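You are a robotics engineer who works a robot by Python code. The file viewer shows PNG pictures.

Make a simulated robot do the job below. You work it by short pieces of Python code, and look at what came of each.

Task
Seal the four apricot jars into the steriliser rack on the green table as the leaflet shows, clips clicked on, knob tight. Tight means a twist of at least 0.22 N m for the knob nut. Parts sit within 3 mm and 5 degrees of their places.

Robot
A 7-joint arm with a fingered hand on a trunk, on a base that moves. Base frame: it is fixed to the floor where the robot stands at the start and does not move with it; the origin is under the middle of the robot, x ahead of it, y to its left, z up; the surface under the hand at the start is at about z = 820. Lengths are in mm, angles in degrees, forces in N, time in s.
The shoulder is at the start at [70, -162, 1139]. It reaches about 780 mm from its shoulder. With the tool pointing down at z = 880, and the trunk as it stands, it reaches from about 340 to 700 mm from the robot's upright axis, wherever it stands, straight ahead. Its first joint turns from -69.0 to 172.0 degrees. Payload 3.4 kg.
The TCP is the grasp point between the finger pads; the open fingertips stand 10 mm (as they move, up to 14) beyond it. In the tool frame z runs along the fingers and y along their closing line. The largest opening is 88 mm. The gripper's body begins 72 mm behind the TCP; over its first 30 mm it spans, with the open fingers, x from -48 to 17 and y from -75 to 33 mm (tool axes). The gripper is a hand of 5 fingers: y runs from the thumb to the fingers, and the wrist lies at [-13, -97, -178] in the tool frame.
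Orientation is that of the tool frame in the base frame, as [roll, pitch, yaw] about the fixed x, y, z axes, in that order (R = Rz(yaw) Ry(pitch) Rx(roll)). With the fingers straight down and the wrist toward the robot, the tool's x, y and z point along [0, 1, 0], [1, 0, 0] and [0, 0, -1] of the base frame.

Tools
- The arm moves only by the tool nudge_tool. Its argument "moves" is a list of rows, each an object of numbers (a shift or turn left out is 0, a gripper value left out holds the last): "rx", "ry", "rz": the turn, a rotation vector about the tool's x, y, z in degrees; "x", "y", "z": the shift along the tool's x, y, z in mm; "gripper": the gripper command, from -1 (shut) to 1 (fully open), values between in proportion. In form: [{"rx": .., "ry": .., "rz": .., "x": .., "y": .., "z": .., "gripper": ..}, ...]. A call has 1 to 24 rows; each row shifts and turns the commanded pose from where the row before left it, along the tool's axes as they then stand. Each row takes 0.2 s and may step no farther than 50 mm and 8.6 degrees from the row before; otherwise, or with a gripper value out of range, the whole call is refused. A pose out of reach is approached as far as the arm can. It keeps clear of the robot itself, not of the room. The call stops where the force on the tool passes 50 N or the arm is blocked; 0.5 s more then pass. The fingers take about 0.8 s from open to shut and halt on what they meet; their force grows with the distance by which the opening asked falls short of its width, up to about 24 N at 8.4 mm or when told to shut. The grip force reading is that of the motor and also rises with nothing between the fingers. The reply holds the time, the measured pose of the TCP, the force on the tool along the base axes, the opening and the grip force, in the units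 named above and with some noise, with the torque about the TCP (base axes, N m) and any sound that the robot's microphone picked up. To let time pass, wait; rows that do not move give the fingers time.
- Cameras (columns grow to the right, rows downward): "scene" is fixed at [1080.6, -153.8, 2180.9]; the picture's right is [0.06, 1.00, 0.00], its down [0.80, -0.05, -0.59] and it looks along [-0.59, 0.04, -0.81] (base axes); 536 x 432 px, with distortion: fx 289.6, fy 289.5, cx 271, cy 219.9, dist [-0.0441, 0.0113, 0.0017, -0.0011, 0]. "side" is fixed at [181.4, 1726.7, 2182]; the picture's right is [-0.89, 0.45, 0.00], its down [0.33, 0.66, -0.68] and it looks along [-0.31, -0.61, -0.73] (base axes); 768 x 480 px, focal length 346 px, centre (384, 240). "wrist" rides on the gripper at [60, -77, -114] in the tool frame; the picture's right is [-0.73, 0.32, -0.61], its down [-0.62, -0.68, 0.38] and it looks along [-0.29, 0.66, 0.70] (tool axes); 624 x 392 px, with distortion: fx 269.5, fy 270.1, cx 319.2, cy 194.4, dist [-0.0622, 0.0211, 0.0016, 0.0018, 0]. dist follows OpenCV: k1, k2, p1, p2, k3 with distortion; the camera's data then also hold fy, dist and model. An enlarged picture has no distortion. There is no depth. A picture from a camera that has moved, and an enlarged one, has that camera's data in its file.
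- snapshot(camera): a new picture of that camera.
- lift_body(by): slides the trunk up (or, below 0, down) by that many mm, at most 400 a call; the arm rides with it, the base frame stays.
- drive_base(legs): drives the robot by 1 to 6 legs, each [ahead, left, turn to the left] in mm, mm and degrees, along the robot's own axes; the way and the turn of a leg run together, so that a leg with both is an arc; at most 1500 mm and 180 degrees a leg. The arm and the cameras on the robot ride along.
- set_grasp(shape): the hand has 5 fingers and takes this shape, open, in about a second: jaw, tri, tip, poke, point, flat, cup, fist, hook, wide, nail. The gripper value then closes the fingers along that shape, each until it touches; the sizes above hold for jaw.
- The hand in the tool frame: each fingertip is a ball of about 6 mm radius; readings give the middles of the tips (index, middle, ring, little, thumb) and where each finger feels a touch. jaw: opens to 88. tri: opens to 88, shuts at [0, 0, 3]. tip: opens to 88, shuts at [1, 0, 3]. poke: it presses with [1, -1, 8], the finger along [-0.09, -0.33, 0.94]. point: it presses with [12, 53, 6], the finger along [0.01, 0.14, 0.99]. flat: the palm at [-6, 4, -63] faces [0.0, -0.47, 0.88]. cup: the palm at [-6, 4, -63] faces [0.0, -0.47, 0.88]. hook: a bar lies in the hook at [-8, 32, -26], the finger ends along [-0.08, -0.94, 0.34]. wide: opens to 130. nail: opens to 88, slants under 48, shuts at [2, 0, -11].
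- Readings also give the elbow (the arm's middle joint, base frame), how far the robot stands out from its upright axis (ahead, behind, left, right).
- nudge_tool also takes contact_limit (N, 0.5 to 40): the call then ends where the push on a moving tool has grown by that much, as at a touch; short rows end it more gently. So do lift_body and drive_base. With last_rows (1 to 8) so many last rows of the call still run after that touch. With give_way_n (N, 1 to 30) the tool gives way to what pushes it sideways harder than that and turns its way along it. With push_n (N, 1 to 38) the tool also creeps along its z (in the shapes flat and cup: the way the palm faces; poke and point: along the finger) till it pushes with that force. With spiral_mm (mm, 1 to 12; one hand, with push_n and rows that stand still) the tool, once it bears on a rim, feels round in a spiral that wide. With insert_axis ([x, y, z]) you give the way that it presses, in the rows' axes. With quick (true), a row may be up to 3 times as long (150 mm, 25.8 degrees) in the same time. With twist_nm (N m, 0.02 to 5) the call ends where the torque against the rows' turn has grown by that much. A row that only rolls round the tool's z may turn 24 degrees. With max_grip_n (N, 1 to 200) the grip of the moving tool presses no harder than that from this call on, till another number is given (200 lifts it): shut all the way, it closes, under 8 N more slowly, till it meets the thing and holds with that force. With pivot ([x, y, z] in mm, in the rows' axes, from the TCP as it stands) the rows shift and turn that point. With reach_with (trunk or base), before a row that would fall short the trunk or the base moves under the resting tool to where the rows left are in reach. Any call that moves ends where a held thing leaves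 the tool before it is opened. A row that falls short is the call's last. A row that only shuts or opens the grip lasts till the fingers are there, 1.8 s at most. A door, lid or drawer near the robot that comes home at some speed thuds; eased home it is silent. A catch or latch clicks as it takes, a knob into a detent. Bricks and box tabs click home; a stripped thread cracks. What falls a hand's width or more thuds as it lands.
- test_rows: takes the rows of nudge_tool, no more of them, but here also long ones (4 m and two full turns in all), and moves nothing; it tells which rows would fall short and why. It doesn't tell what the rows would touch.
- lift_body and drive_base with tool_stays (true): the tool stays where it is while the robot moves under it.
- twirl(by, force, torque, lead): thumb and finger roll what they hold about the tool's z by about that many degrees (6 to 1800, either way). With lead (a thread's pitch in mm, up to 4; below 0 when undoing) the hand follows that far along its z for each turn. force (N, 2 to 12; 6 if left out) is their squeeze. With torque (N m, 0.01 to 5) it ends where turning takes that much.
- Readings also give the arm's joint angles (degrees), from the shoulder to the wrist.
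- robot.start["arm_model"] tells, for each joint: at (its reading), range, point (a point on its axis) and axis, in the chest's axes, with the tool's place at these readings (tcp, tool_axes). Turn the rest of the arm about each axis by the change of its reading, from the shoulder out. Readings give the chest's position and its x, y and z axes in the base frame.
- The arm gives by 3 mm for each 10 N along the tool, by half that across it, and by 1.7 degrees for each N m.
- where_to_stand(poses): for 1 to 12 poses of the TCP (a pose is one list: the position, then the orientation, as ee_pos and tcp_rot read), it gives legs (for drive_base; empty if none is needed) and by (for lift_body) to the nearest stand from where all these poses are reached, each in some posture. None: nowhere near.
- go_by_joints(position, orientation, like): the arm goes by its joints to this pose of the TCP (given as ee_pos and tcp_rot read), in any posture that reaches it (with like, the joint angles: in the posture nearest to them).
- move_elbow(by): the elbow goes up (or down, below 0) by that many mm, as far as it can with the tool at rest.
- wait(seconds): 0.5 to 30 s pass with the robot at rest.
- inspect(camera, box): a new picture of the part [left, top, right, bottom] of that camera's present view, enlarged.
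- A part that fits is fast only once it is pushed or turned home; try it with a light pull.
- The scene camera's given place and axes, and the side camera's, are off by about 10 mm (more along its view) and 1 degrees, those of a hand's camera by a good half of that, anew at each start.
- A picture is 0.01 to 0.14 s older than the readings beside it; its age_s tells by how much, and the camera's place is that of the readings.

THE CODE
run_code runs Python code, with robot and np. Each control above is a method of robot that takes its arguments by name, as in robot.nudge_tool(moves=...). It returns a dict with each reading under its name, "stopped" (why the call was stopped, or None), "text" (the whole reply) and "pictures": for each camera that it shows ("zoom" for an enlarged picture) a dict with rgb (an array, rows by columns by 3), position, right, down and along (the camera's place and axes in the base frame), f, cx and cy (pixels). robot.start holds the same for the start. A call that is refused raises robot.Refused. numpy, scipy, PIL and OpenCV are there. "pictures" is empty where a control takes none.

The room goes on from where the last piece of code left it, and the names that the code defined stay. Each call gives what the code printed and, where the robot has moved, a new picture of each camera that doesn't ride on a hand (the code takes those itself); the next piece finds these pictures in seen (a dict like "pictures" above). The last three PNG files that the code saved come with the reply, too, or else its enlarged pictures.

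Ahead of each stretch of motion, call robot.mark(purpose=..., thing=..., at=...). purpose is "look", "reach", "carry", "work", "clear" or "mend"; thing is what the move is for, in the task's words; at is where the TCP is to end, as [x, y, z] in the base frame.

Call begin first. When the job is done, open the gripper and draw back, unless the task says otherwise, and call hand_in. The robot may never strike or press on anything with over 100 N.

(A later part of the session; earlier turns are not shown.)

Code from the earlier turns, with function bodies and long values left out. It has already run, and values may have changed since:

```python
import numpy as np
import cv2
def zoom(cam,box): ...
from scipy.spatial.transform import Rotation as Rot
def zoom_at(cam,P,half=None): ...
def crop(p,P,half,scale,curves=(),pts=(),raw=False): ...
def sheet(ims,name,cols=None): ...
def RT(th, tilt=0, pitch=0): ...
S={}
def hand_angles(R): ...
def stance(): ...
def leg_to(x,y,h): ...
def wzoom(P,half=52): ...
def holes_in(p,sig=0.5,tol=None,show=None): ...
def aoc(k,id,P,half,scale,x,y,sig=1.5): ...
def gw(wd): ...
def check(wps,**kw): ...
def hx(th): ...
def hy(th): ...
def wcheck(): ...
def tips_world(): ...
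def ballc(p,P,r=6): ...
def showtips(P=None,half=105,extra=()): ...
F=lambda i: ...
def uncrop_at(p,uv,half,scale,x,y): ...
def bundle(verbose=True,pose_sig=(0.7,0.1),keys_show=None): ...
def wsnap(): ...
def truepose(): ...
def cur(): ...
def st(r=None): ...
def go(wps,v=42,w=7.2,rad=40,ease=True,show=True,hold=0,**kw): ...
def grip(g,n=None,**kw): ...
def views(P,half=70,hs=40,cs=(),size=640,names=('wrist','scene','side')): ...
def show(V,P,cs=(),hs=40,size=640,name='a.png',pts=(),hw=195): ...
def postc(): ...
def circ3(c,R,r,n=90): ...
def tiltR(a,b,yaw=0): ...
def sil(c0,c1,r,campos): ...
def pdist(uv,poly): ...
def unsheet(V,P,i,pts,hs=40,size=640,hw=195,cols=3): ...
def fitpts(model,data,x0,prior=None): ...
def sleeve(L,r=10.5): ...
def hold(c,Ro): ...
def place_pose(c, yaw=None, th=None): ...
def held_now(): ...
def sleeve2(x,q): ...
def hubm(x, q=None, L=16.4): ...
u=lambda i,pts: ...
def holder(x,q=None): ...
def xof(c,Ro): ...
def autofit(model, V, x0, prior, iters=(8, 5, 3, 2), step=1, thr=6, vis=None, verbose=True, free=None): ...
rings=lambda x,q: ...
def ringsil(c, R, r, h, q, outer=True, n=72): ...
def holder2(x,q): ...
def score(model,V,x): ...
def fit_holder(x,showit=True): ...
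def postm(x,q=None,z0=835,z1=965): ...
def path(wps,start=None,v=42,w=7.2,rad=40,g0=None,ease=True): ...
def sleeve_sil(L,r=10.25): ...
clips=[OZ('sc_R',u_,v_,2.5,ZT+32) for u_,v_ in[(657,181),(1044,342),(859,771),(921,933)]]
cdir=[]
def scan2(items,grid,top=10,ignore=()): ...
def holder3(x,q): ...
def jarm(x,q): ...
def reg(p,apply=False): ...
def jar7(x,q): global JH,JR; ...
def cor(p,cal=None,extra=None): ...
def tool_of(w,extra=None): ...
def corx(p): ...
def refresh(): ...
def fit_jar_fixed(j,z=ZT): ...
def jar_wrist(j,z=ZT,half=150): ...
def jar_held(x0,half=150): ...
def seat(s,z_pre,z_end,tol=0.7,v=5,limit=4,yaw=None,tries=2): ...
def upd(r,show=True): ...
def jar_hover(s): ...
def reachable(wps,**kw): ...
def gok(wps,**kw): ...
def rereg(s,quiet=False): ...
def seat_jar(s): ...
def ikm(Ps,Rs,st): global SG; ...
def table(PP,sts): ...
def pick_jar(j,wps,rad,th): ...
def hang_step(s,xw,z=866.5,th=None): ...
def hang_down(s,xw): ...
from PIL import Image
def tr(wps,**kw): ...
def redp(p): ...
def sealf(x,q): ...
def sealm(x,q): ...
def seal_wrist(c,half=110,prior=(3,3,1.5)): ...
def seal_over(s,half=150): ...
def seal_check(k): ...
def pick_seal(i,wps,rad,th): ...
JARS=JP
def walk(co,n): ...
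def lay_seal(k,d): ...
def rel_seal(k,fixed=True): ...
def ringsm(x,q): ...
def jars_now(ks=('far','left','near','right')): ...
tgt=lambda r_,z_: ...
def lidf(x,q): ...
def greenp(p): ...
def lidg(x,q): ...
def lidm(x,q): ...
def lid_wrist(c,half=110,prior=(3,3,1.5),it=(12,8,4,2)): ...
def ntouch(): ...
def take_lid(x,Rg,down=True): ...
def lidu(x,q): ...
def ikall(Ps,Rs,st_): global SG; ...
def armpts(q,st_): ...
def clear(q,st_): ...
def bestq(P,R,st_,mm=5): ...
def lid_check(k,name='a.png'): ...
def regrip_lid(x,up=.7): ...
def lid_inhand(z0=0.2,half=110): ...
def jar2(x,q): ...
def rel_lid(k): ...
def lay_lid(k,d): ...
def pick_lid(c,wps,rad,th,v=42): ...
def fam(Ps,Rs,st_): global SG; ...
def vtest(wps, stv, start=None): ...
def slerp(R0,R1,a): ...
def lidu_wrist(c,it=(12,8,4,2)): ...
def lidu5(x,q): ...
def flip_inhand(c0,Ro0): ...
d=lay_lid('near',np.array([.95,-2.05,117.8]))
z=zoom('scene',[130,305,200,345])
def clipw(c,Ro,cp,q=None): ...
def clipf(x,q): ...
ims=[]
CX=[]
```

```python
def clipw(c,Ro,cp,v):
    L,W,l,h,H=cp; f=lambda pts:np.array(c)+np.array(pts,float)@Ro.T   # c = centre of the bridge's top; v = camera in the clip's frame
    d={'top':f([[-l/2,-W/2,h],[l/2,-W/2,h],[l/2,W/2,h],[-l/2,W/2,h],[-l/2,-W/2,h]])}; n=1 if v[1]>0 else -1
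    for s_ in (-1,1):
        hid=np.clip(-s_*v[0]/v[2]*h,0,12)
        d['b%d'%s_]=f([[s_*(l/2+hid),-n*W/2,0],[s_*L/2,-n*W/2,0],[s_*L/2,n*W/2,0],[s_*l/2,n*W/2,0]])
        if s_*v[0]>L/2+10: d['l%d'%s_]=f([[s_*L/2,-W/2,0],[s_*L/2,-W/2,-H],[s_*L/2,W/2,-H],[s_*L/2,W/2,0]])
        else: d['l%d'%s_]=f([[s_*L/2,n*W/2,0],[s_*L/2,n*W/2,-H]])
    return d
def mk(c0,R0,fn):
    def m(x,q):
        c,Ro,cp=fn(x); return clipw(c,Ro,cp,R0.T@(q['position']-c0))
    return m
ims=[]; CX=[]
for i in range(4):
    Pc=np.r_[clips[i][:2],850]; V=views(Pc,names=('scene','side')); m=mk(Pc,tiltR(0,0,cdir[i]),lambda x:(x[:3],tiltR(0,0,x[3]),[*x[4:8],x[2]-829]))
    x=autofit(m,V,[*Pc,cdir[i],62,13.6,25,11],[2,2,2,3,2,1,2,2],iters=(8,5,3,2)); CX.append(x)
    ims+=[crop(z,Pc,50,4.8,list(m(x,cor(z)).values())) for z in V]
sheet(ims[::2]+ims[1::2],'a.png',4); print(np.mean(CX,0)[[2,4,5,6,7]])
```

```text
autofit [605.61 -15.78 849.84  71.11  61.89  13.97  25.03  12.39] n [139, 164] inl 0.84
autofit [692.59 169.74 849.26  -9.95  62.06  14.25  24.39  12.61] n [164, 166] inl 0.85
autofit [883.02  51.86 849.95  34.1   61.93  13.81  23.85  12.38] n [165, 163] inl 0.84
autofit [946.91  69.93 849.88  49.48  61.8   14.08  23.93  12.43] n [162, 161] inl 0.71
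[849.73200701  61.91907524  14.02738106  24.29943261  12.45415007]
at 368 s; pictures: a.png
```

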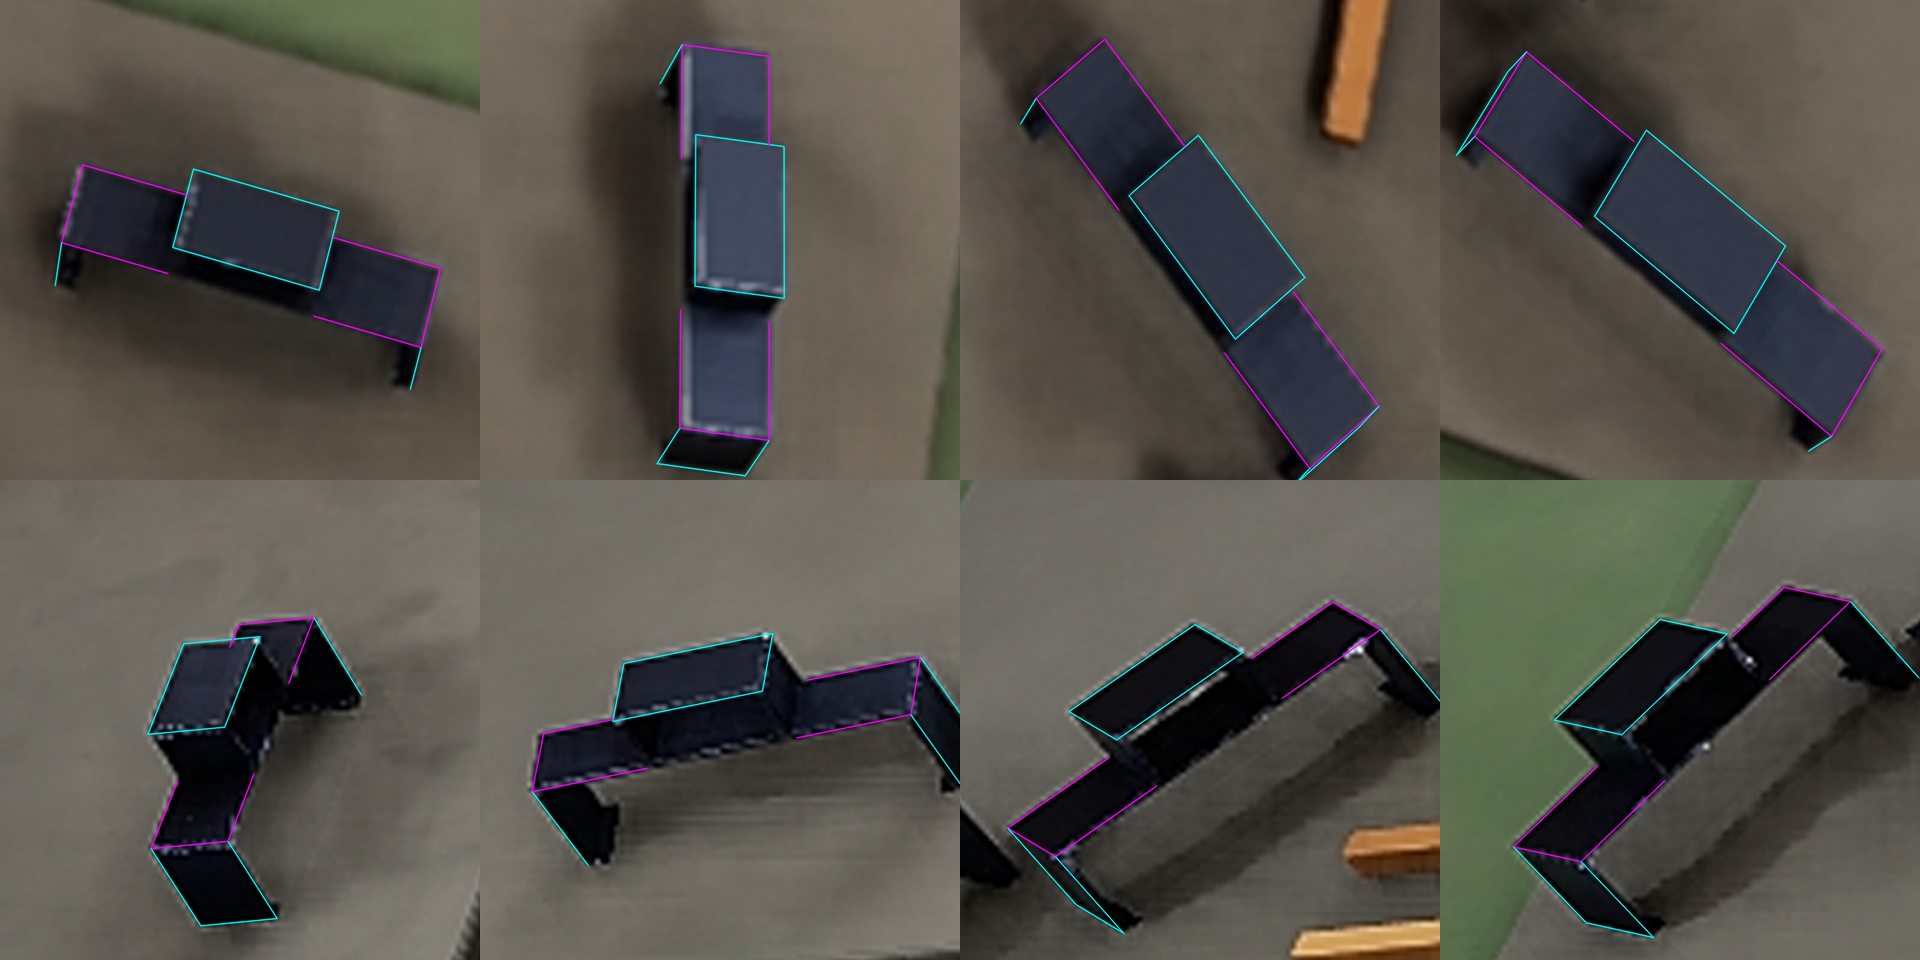

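```python
CP=[62,14,24.2,12.4,20.7]
def clip_fit(c0,R0,V,free='xyzw',prior=None,it=(8,5,3,2),starts=((0,0,0),),thr_=6):
    # parameters: centre, then turn about the clip's own z, x, y
    c0=np.array(c0,float)
    def fn(x): return x[:3],R0@Rot.from_rotvec([x[4],x[5],x[3]] if len(x)>4 else [0,0,x[3]],degrees=True).as_matrix(),CP
    m=mk(c0,R0,fn); pr=prior or [3,3,1.5,4]; cc=[]
    for o in starts:
        x=autofit(m,V,np.r_[c0+o,np.zeros(len(pr)-3)],pr,iters=it,thr=thr_,verbose=False); cc.append((score(m,V,x),x))
    sc,x=max(cc,key=lambda a:a[0]); c,Ro,_=fn(x); return c,Ro,sc,(lambda z:list(m(x,cor(z)).values()))
ST5=((0,0,0),(2,0,0),(-2,0,0),(0,2,0),(0,-2,0))
P,R=cur(); x=CX[0]; th=x[3]-90; Rg=RT(th); G=np.r_[x[:2],858.6]
robot.mark(purpose='reach',thing='clip',at=G.round(0).tolist())
gok([(P+[0,0,30],R),(np.r_[468,-262,966],RT(-62),gw(50)),(np.r_[585,-60,915],RT(-25),gw(34)),(G+[0,0,42],Rg),(G+[0,0,20],Rg)],rad=[12,50,25,10])
w=wzoom(x[:3],110); c,Ro,sc,cv=clip_fit(x[:3],tiltR(0,0,x[3]),[w],starts=ST5); print(xof(c,Ro).round(2),sc,'in tool',(cur()[1].T@(c-cur()[0])).round(1))
sheet([crop(w,c,150,3,cv(w)),crop(w,c,150,3)],'a.png'); print(S['fingertips'])
```

```text
reach: 15 rows, min margin 7.0 | every row is in reach
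P [606.  -15.8 880.7] (ee [1.6 0.3 0.6] ) ang [-18.8   0.3  -0.2] F [0.1, -0.5, 0.4] w 34.6 gf 0.1 q [  79  121 -114  132 -152   47  -99] | 
   off target [0.4 0.  2.1] [ 0.3 -0.3  0.1] stopped: None
[605.5  -15.57 851.16   0.     0.    70.73] 15.756297 in tool [-0.2 -0.7 29.5]
[[7.1, 23.2, 2.9], [-7.1, 22.7, 3.0], [-20.8, -6.1, -46.6], [-29.9, -7.2, -51.7], [-0.4, -23.2, 1.6]]
at 372 s; pictures: scene, side, a.png
```

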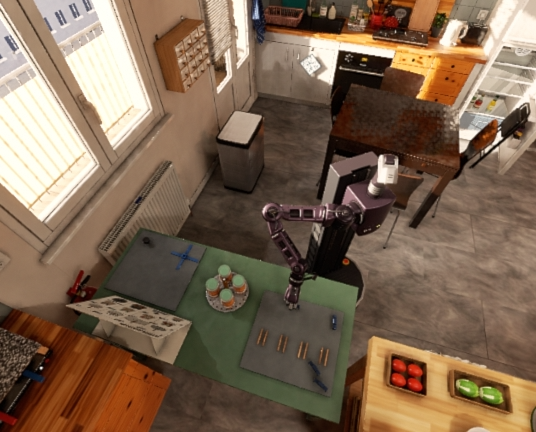

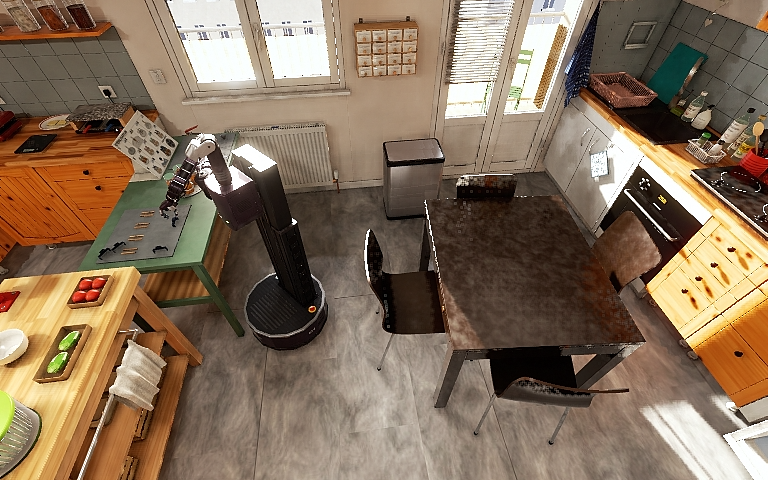

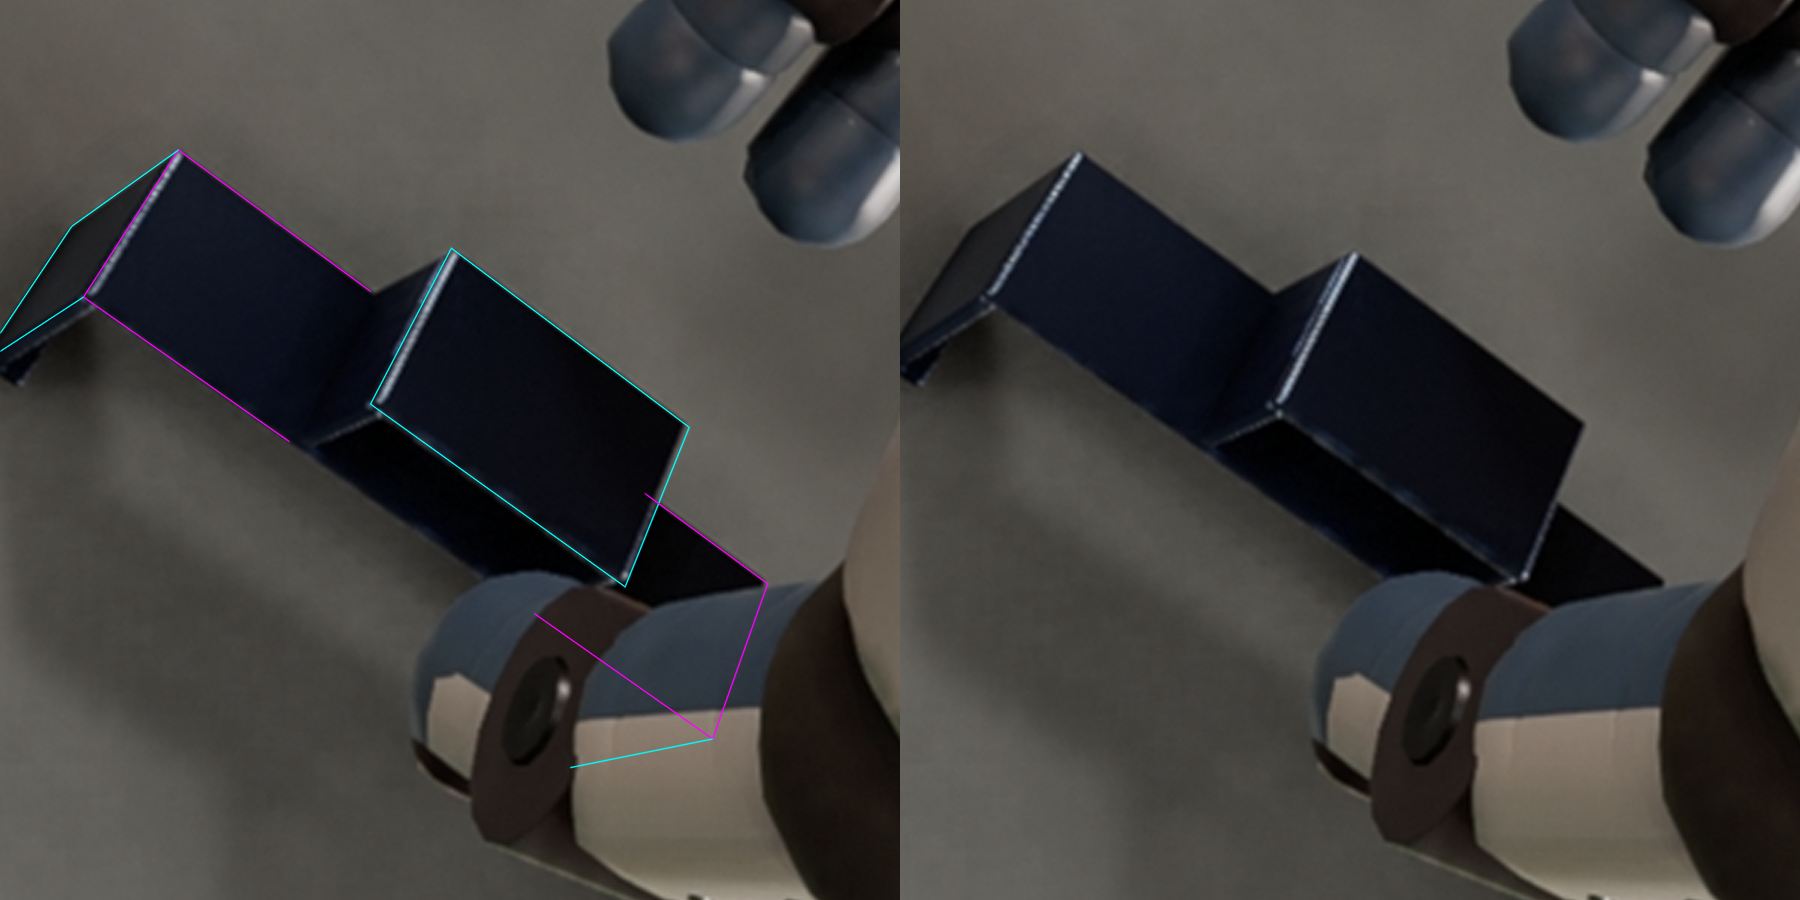

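```python
def take_clip(c,Ro,n=7):
    yaw=xof(c,Ro)[5]; th0=hand_angles(cur()[1])[0]; th=th0+((yaw-90-th0+90)%180-90); Rg=RT(th); G=np.r_[c[:2],c[2]+8.5]
    go([(G+[0,0,9],Rg),(G,Rg)],v=6,rad=3,contact_limit=3,hold=1,show=False)
    w=wzoom(c,110); c,Ro,sc,cv=clip_fit(c,Ro,[w],starts=ST5); P,R=cur(); t=R.T@(c-P); print('in tool',t.round(1),'yaw',xof(c,Ro)[5].round(1),'th',hand_angles(R))
    if abs(t[0])>1.6 or abs(t[1])>2.5 or abs(t[2]-8.5)>1.3:
        go([(P+R@(t-[0,0,8.5])*.7,R)],v=3,hold=1,show=False); w=wzoom(c,110); c,Ro,sc,cv=clip_fit(c,Ro,[w],starts=ST5); P,R=cur(); t=R.T@(c-P); print('in tool',t.round(1))
    grip(-1,n); return clip_inhand(c,Ro)
def clip_inhand(c,Ro,name='c.png',fixed=True):
    w=wzoom(c,110); c,Ro,sc,cv=clip_fit(c,Ro,[w],prior=[3,3,2,5,5,5],starts=ST5); hold(c,Ro); print('clip',xof(c,Ro).round(2),'score',round(sc,1),'tips',((tips_world()[[0,1,4]]-c)@Ro).round(1).tolist())
    V=[w]+(views(c,names=('scene','side')) if fixed else []); show(V,c,cv,hs=55,size=620,hw=150,name=name); return c,Ro
c,Ro=take_clip(c,Ro)
```

```text
in tool [0.5 0.6 8.1] yaw 70.8 th [-19.3  -0.2   0.2]
P [604.8 -16.3 858.2] (ee [1.8 0.9 0.6] ) ang [-19.3  -0.2   0.2] F [-0.1, 0.3, -0.3] w 7.1 gf 6.9 q [  81  119 -120  130 -157   47  -95] | mean force: [-0.08, -0.04, -0.05] | touch: [[8.6, 5.6, 0.8], [-11.8, 5.0, 2.9], -, -, [0.2, -9.1, 0.0]]
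   tips [[7.2, 6.2, 3.6], [-6.9, 8.0, 3.6], [-0.3, -11.2, 2.1]]
in hand [-0.09 -2.79  7.85] [-0.046  0.063 -0.997]
clip [602.11 -15.5  850.34   3.59   2.78  72.45] score 13.9 tips [[7.2, -8.9, 4.5], [-6.9, -10.3, 5.2], [0.3, 8.8, 5.2]]
at 375 s; pictures: scene, side, c.png
```

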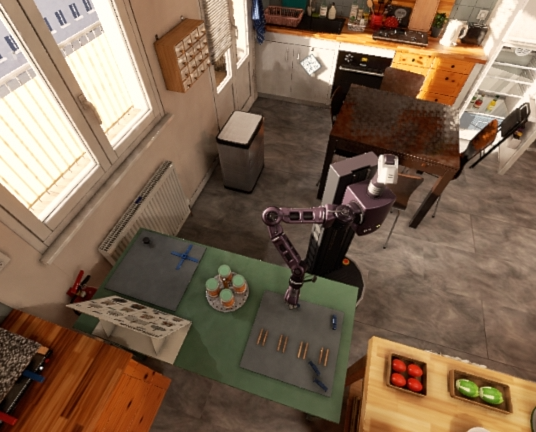

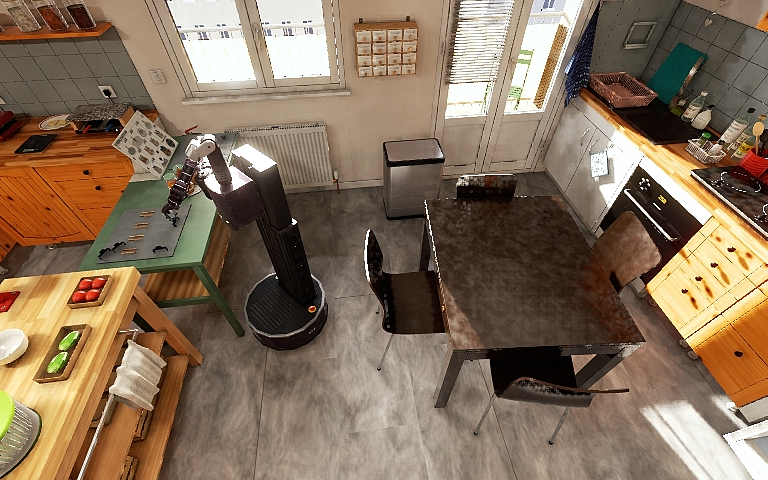

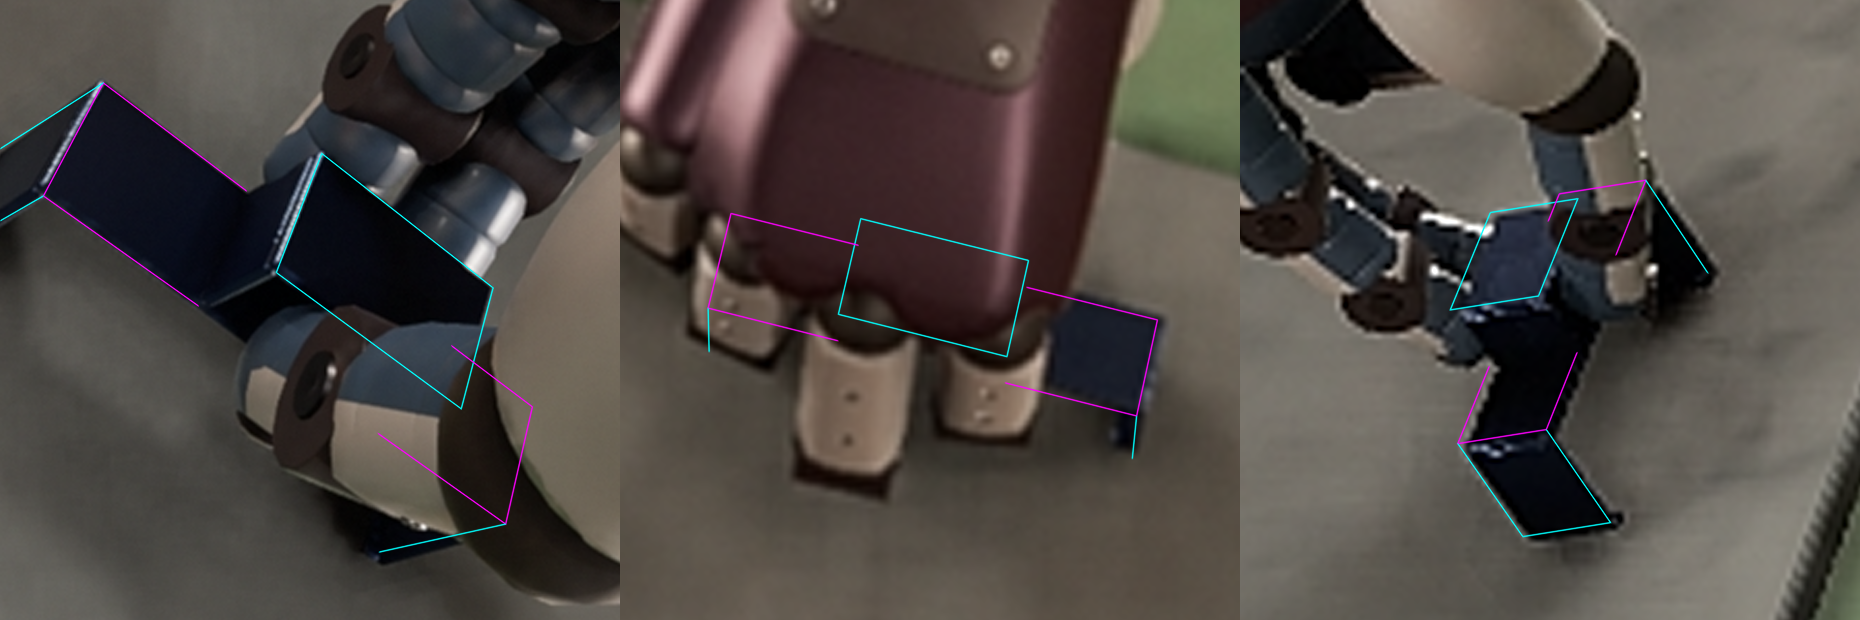

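```python
import inspect as _i
from PIL import Image
a=robot.snapshot(camera='scene')['pictures']['scene']['rgb']; b=robot.snapshot(camera='side')['pictures']['side']['rgb']; c=robot.snapshot(camera='wrist')['pictures']['wrist']['rgb']
Image.fromarray(a).resize((1072,864)).save('s1.png'); Image.fromarray(b).resize((1536,960)).save('s2.png'); Image.fromarray(c).resize((1248,784)).save('s3.png')
import os; print(os.getcwd(), sorted(os.listdir('.')))
```

```text
/workdir/runs/start0 ['.link', '.mark', '.new', '.shown', 'a.png', 'b.png', 'c.png', 'now.json', 'pics', 'printed.txt', 's1.png', 's2.png', 's3.png']
at 375 s; pictures: s1.png, s2.png, s3.png
```

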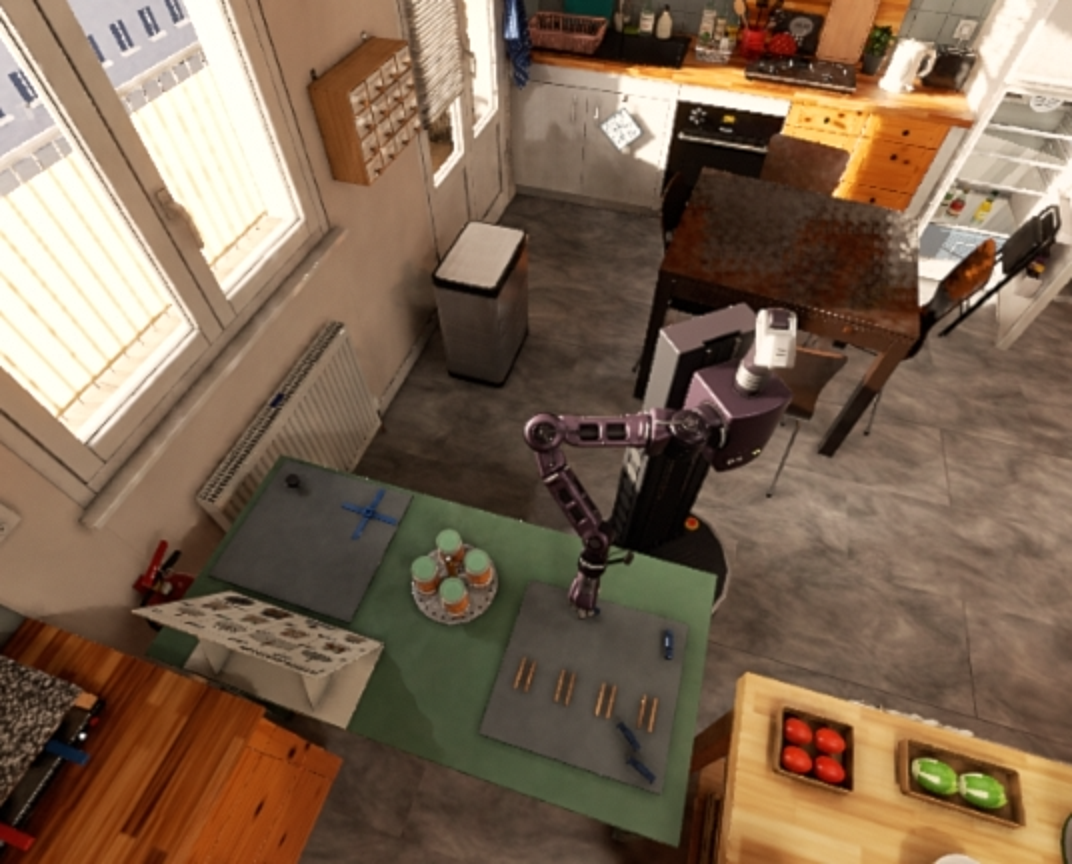

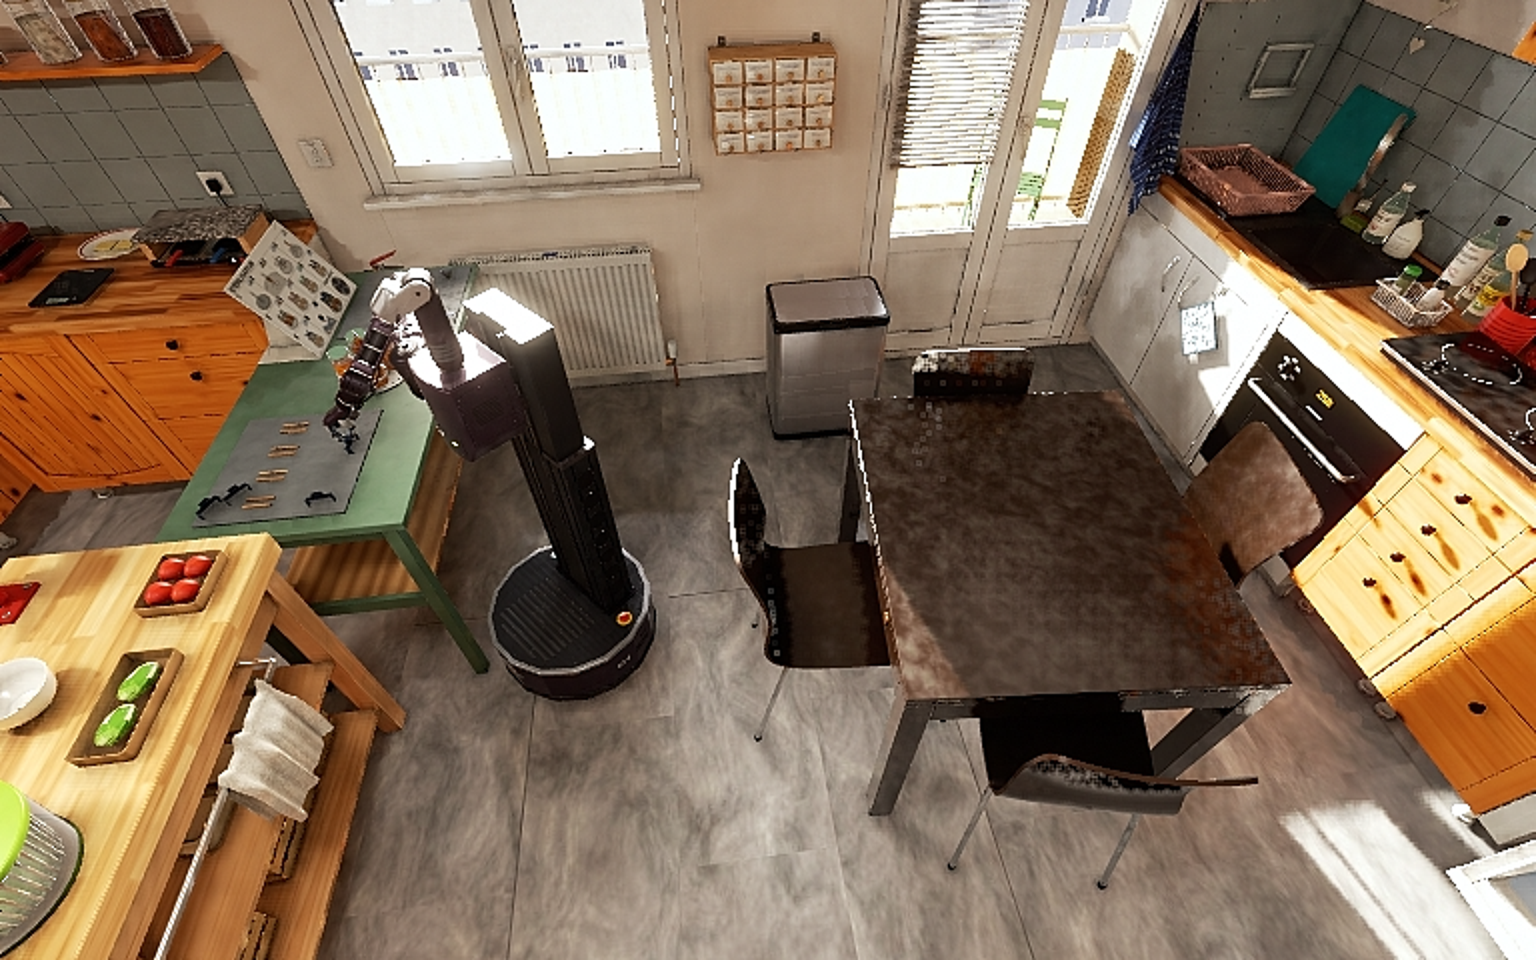

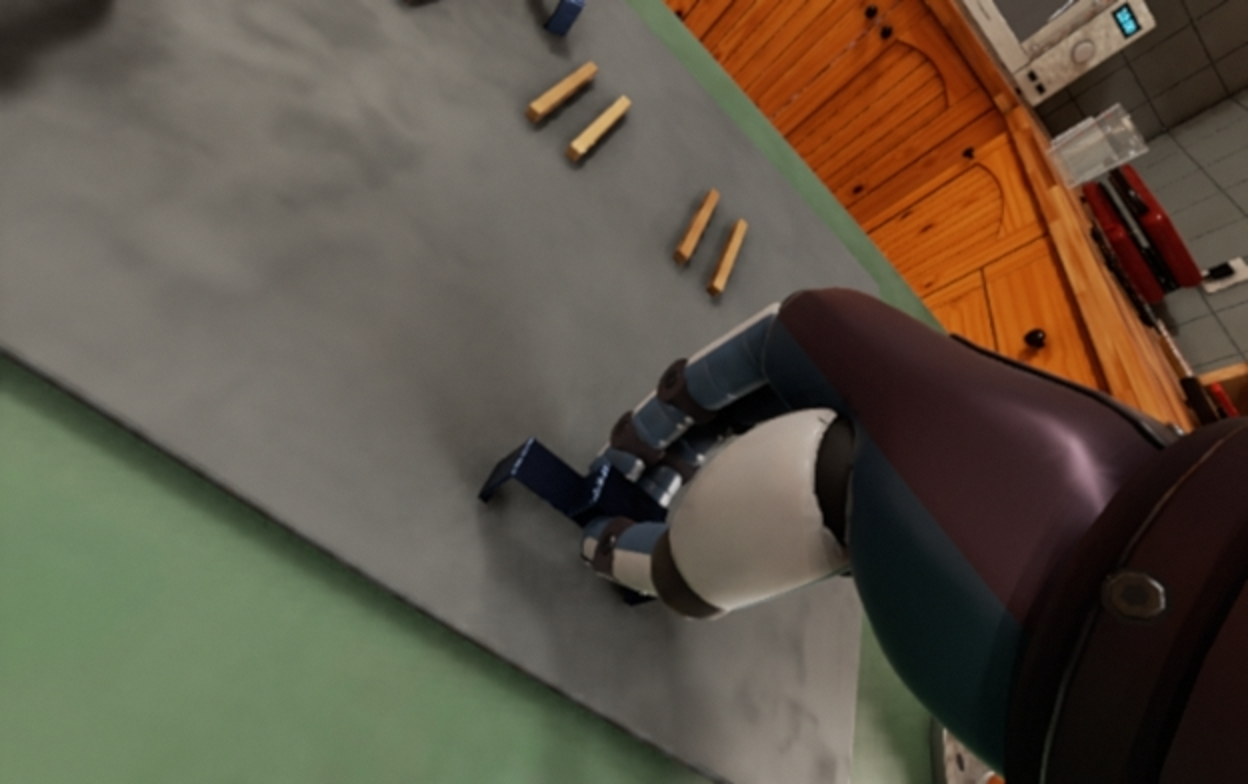

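```python
z=zoom('side',[106,104,186,184-30]); z2=zoom('side',[106,134,186,184])
sheet([cv2.resize(z['rgb'],(1280,800),interpolation=cv2.INTER_CUBIC),cv2.resize(z2['rgb'],(1280,800),interpolation=cv2.INTER_CUBIC)],'a.png',1)
print(len(os.listdir('pics')), sorted(os.listdir('pics'))[:10])
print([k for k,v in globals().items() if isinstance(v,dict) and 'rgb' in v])
```

```text
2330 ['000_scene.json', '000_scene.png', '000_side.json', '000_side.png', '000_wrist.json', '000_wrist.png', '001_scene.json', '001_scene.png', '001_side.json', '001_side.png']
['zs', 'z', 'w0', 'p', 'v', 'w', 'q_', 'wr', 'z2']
at 375 s; pictures: a.png
```

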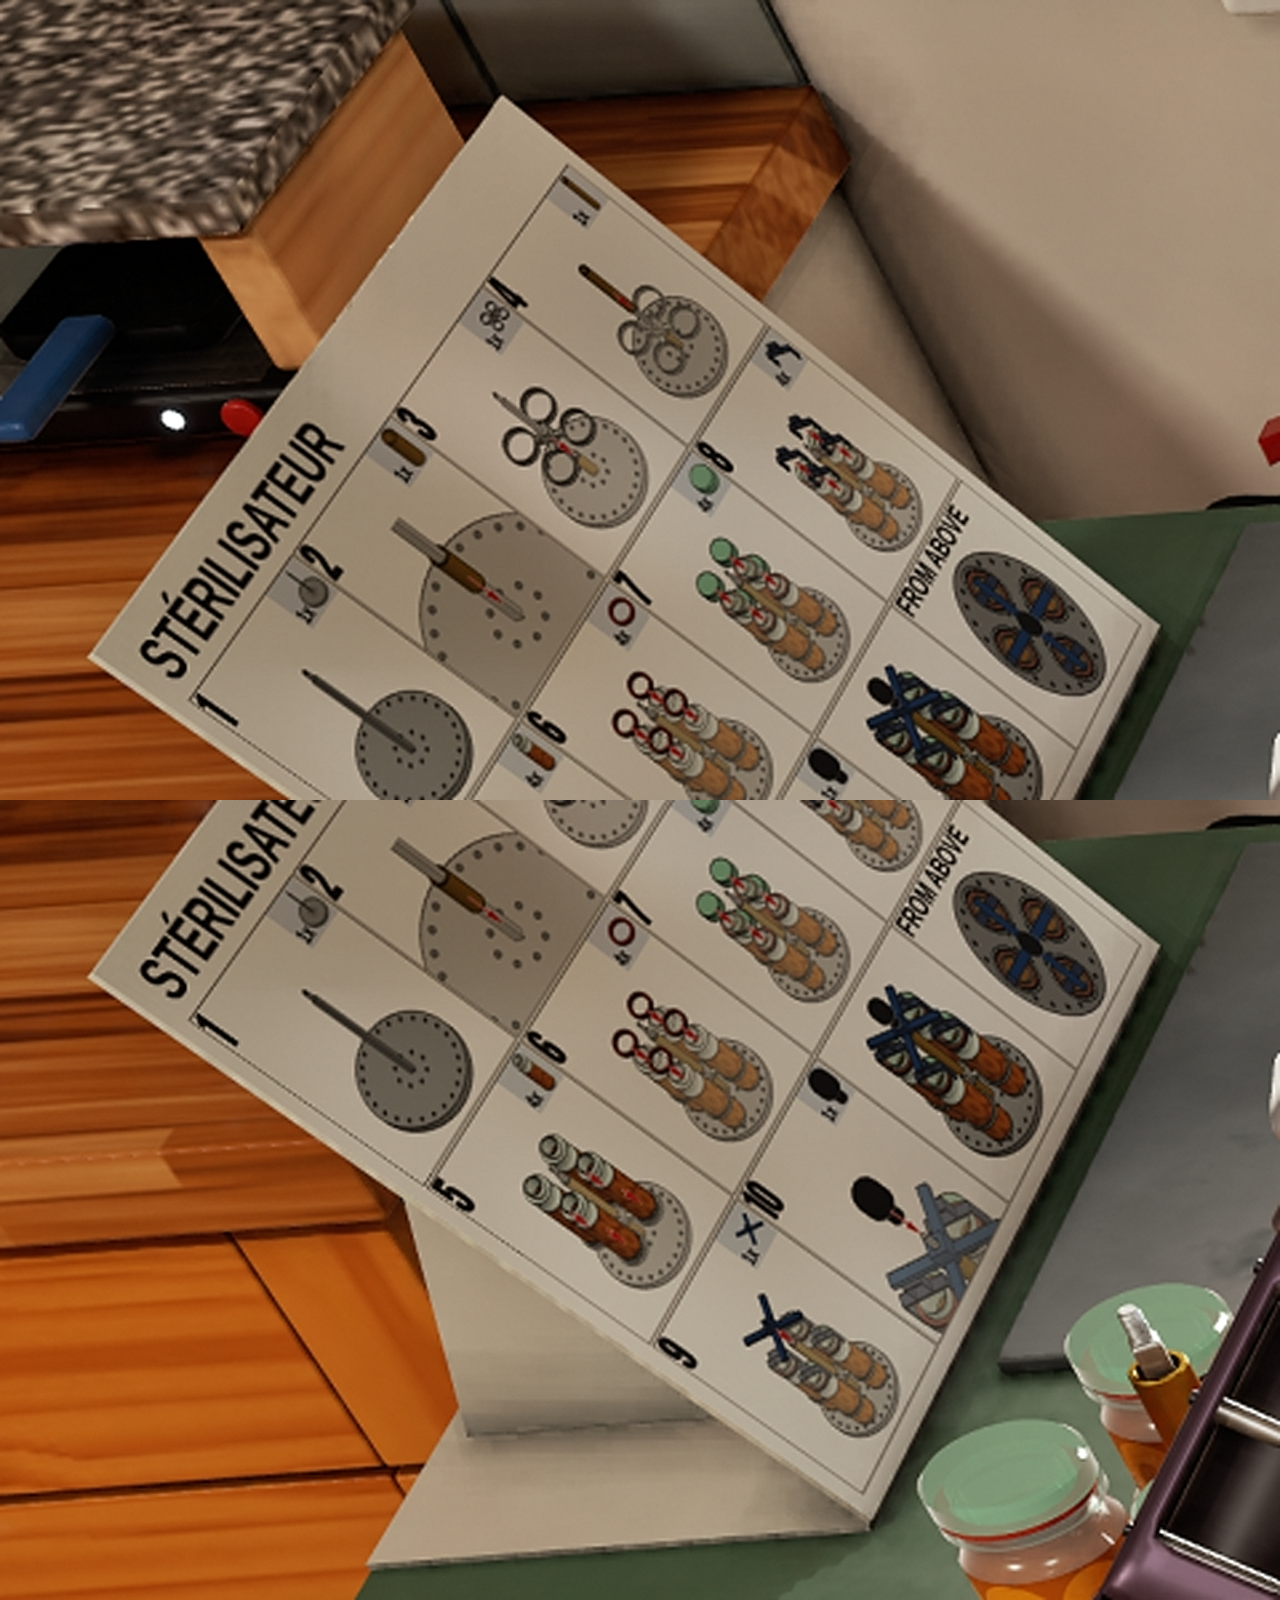

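```python
P,R=cur(); V=views(P+[0,0,30],names=('scene','side'))
pst=[P+R@[0,-62,z_] for z_ in(-34,-20,0,20)]
cs=[np.array([P+R@[0,-58,-34],P+R@[0,-66,-34],P+R@[0,-66,10],P+R@[0,-58,10],P+R@[0,-58,-34]]),np.array([P+R@[0,58,-34],P+R@[0,66,-34],P+R@[0,66,10],P+R@[0,58,10],P+R@[0,58,-34]])]
show(V,P+[0,0,30],cs,hs=130,size=900,name='a.png')
JARS['right']=np.array([521.7,-395.9])
c_=np.r_[JARS['right'],937.6]; Pp,Rp=place_pose(c_,yaw=6.5); print(Pp,hand_angles(Rp))
for mid in ([590,-200,1000],[600,-300,1005]):
    reachable([(P+[0,0,40],R),(np.array(mid),RT(-55)),(np.array([585,-385,1000]),RT(-78)),(Pp+[0,0,35],Rp),(Pp,Rp)],v=33)
```

```text
[ 522.34838025 -398.14133338  945.59484517] [-85.2  -2.7  -3.6]
  reach: 20 rows, min margin 12.0 | every row is in reach
  reach: 20 rows, min margin 12.0 | every row is in reach
at 375 s; pictures: scene, side
```

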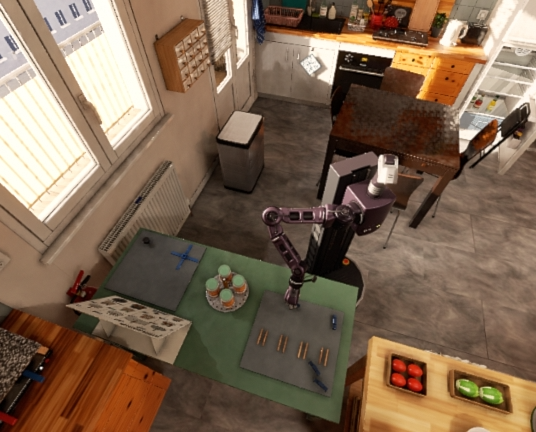

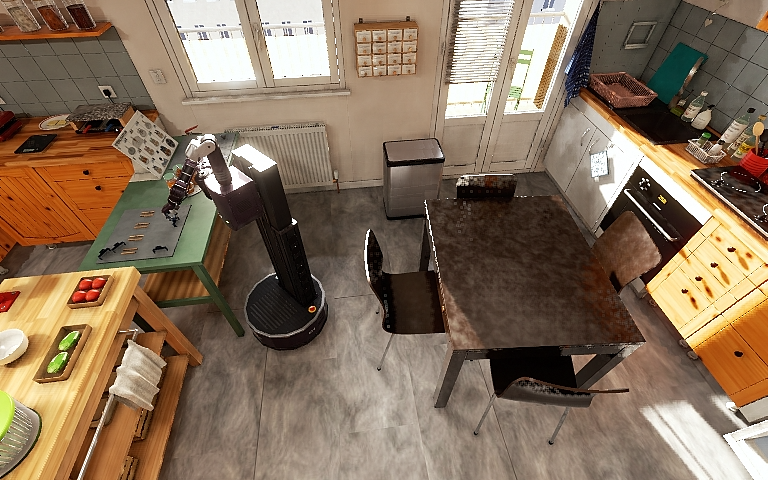

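View /workdir/runs/start0/a.png

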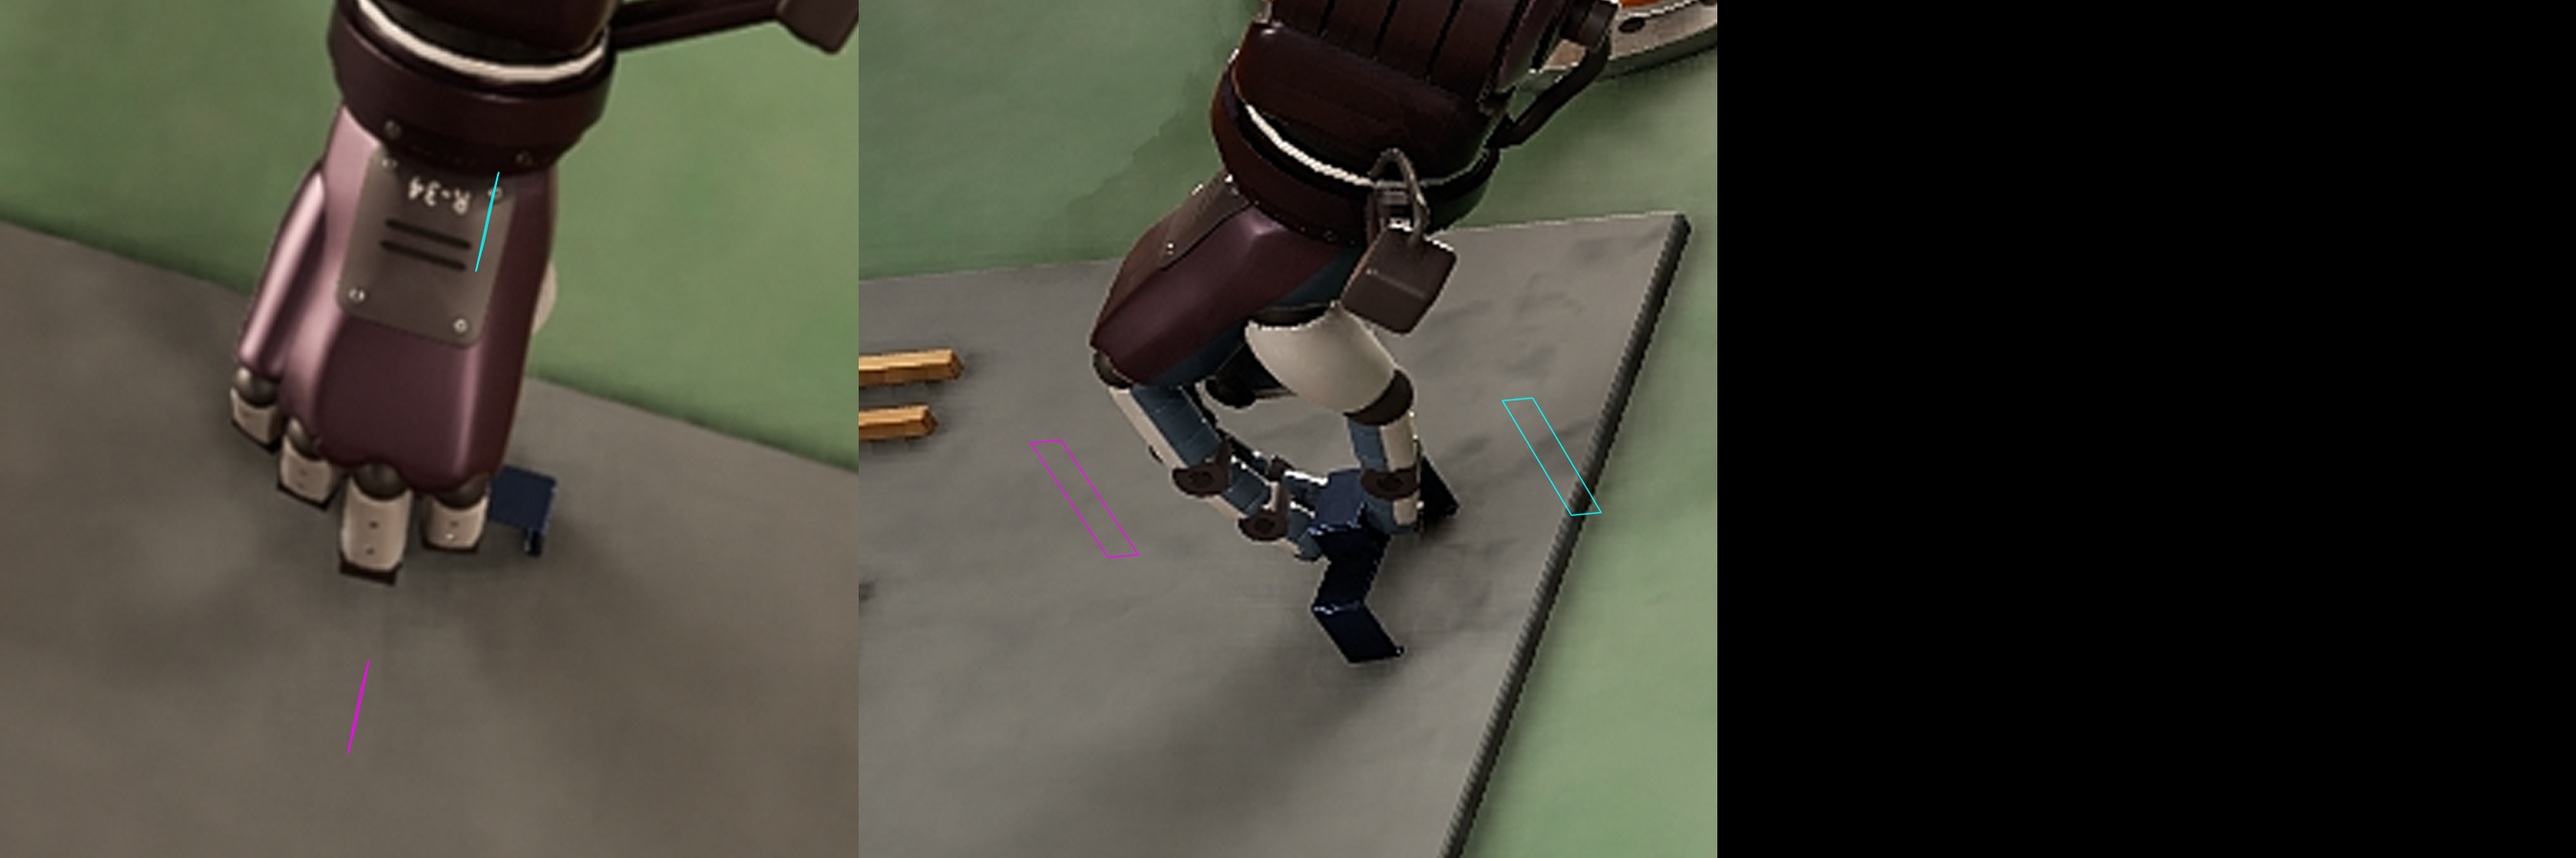

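```python
robot.mark(purpose='carry',thing='clip',at=[float(x) for x in Pp.round(0)])
P,R=cur()
r=gok([(P+[0,0,45],R),(np.array([600,-230,1000]),RT(-58)),(np.array([585,-390,1000]),RT(-78)),(Pp+[0,0,36],Rp)],v=33,hold=1,max_grip_n=12)
print([l for l in S['text'].split('\n') if l.startswith(('finger','touch'))])
c,Ro=held_now(); c,Ro=clip_inhand(c,Ro)
```

```text
reach: 19 rows, min margin 12.0 | every row is in reach
P [ 523.7 -395.5  981. ] (ee [ 0.7 -0.6  0.6] ) ang [-85.   -2.6  -3.5] F [-0.6, 0.1, -1.2] w 4.8 gf 12.0 q [  67  120  -95   62 -107   51 -116] | touch: [[9.3, 6.1, 0.3], [-10.3, 5.6, 4.2], -, -, [0.5, -8.8, -0.1]]
   off target [ 1.4  2.7 -0.6] [ 0.1 -0.   0.2] stopped: None
['fingertips: [[7.0, 5.4, 3.6], [-8.1, 7.6, 3.4], [-21.2, -4.2, -54.9], [-31.1, -4.8, -58.8], [0.5, -9.4, 2.2]]', 'touch: [[9.3, 6.1, 0.3], [-10.3, 5.6, 4.2], -, -, [0.5, -8.8, -0.1]]']
in hand [ 0.18 -3.1   6.19] [-0.061  0.126 -0.99 ]
clip [ 523.41 -392.77  974.59    3.79   -0.57    8.61] score 15.4 tips [[6.5, -8.6, 3.2], [-8.7, -9.7, 4.6], [1.0, 6.7, 3.1]]
at 380 s; pictures: scene, side, c.png
```

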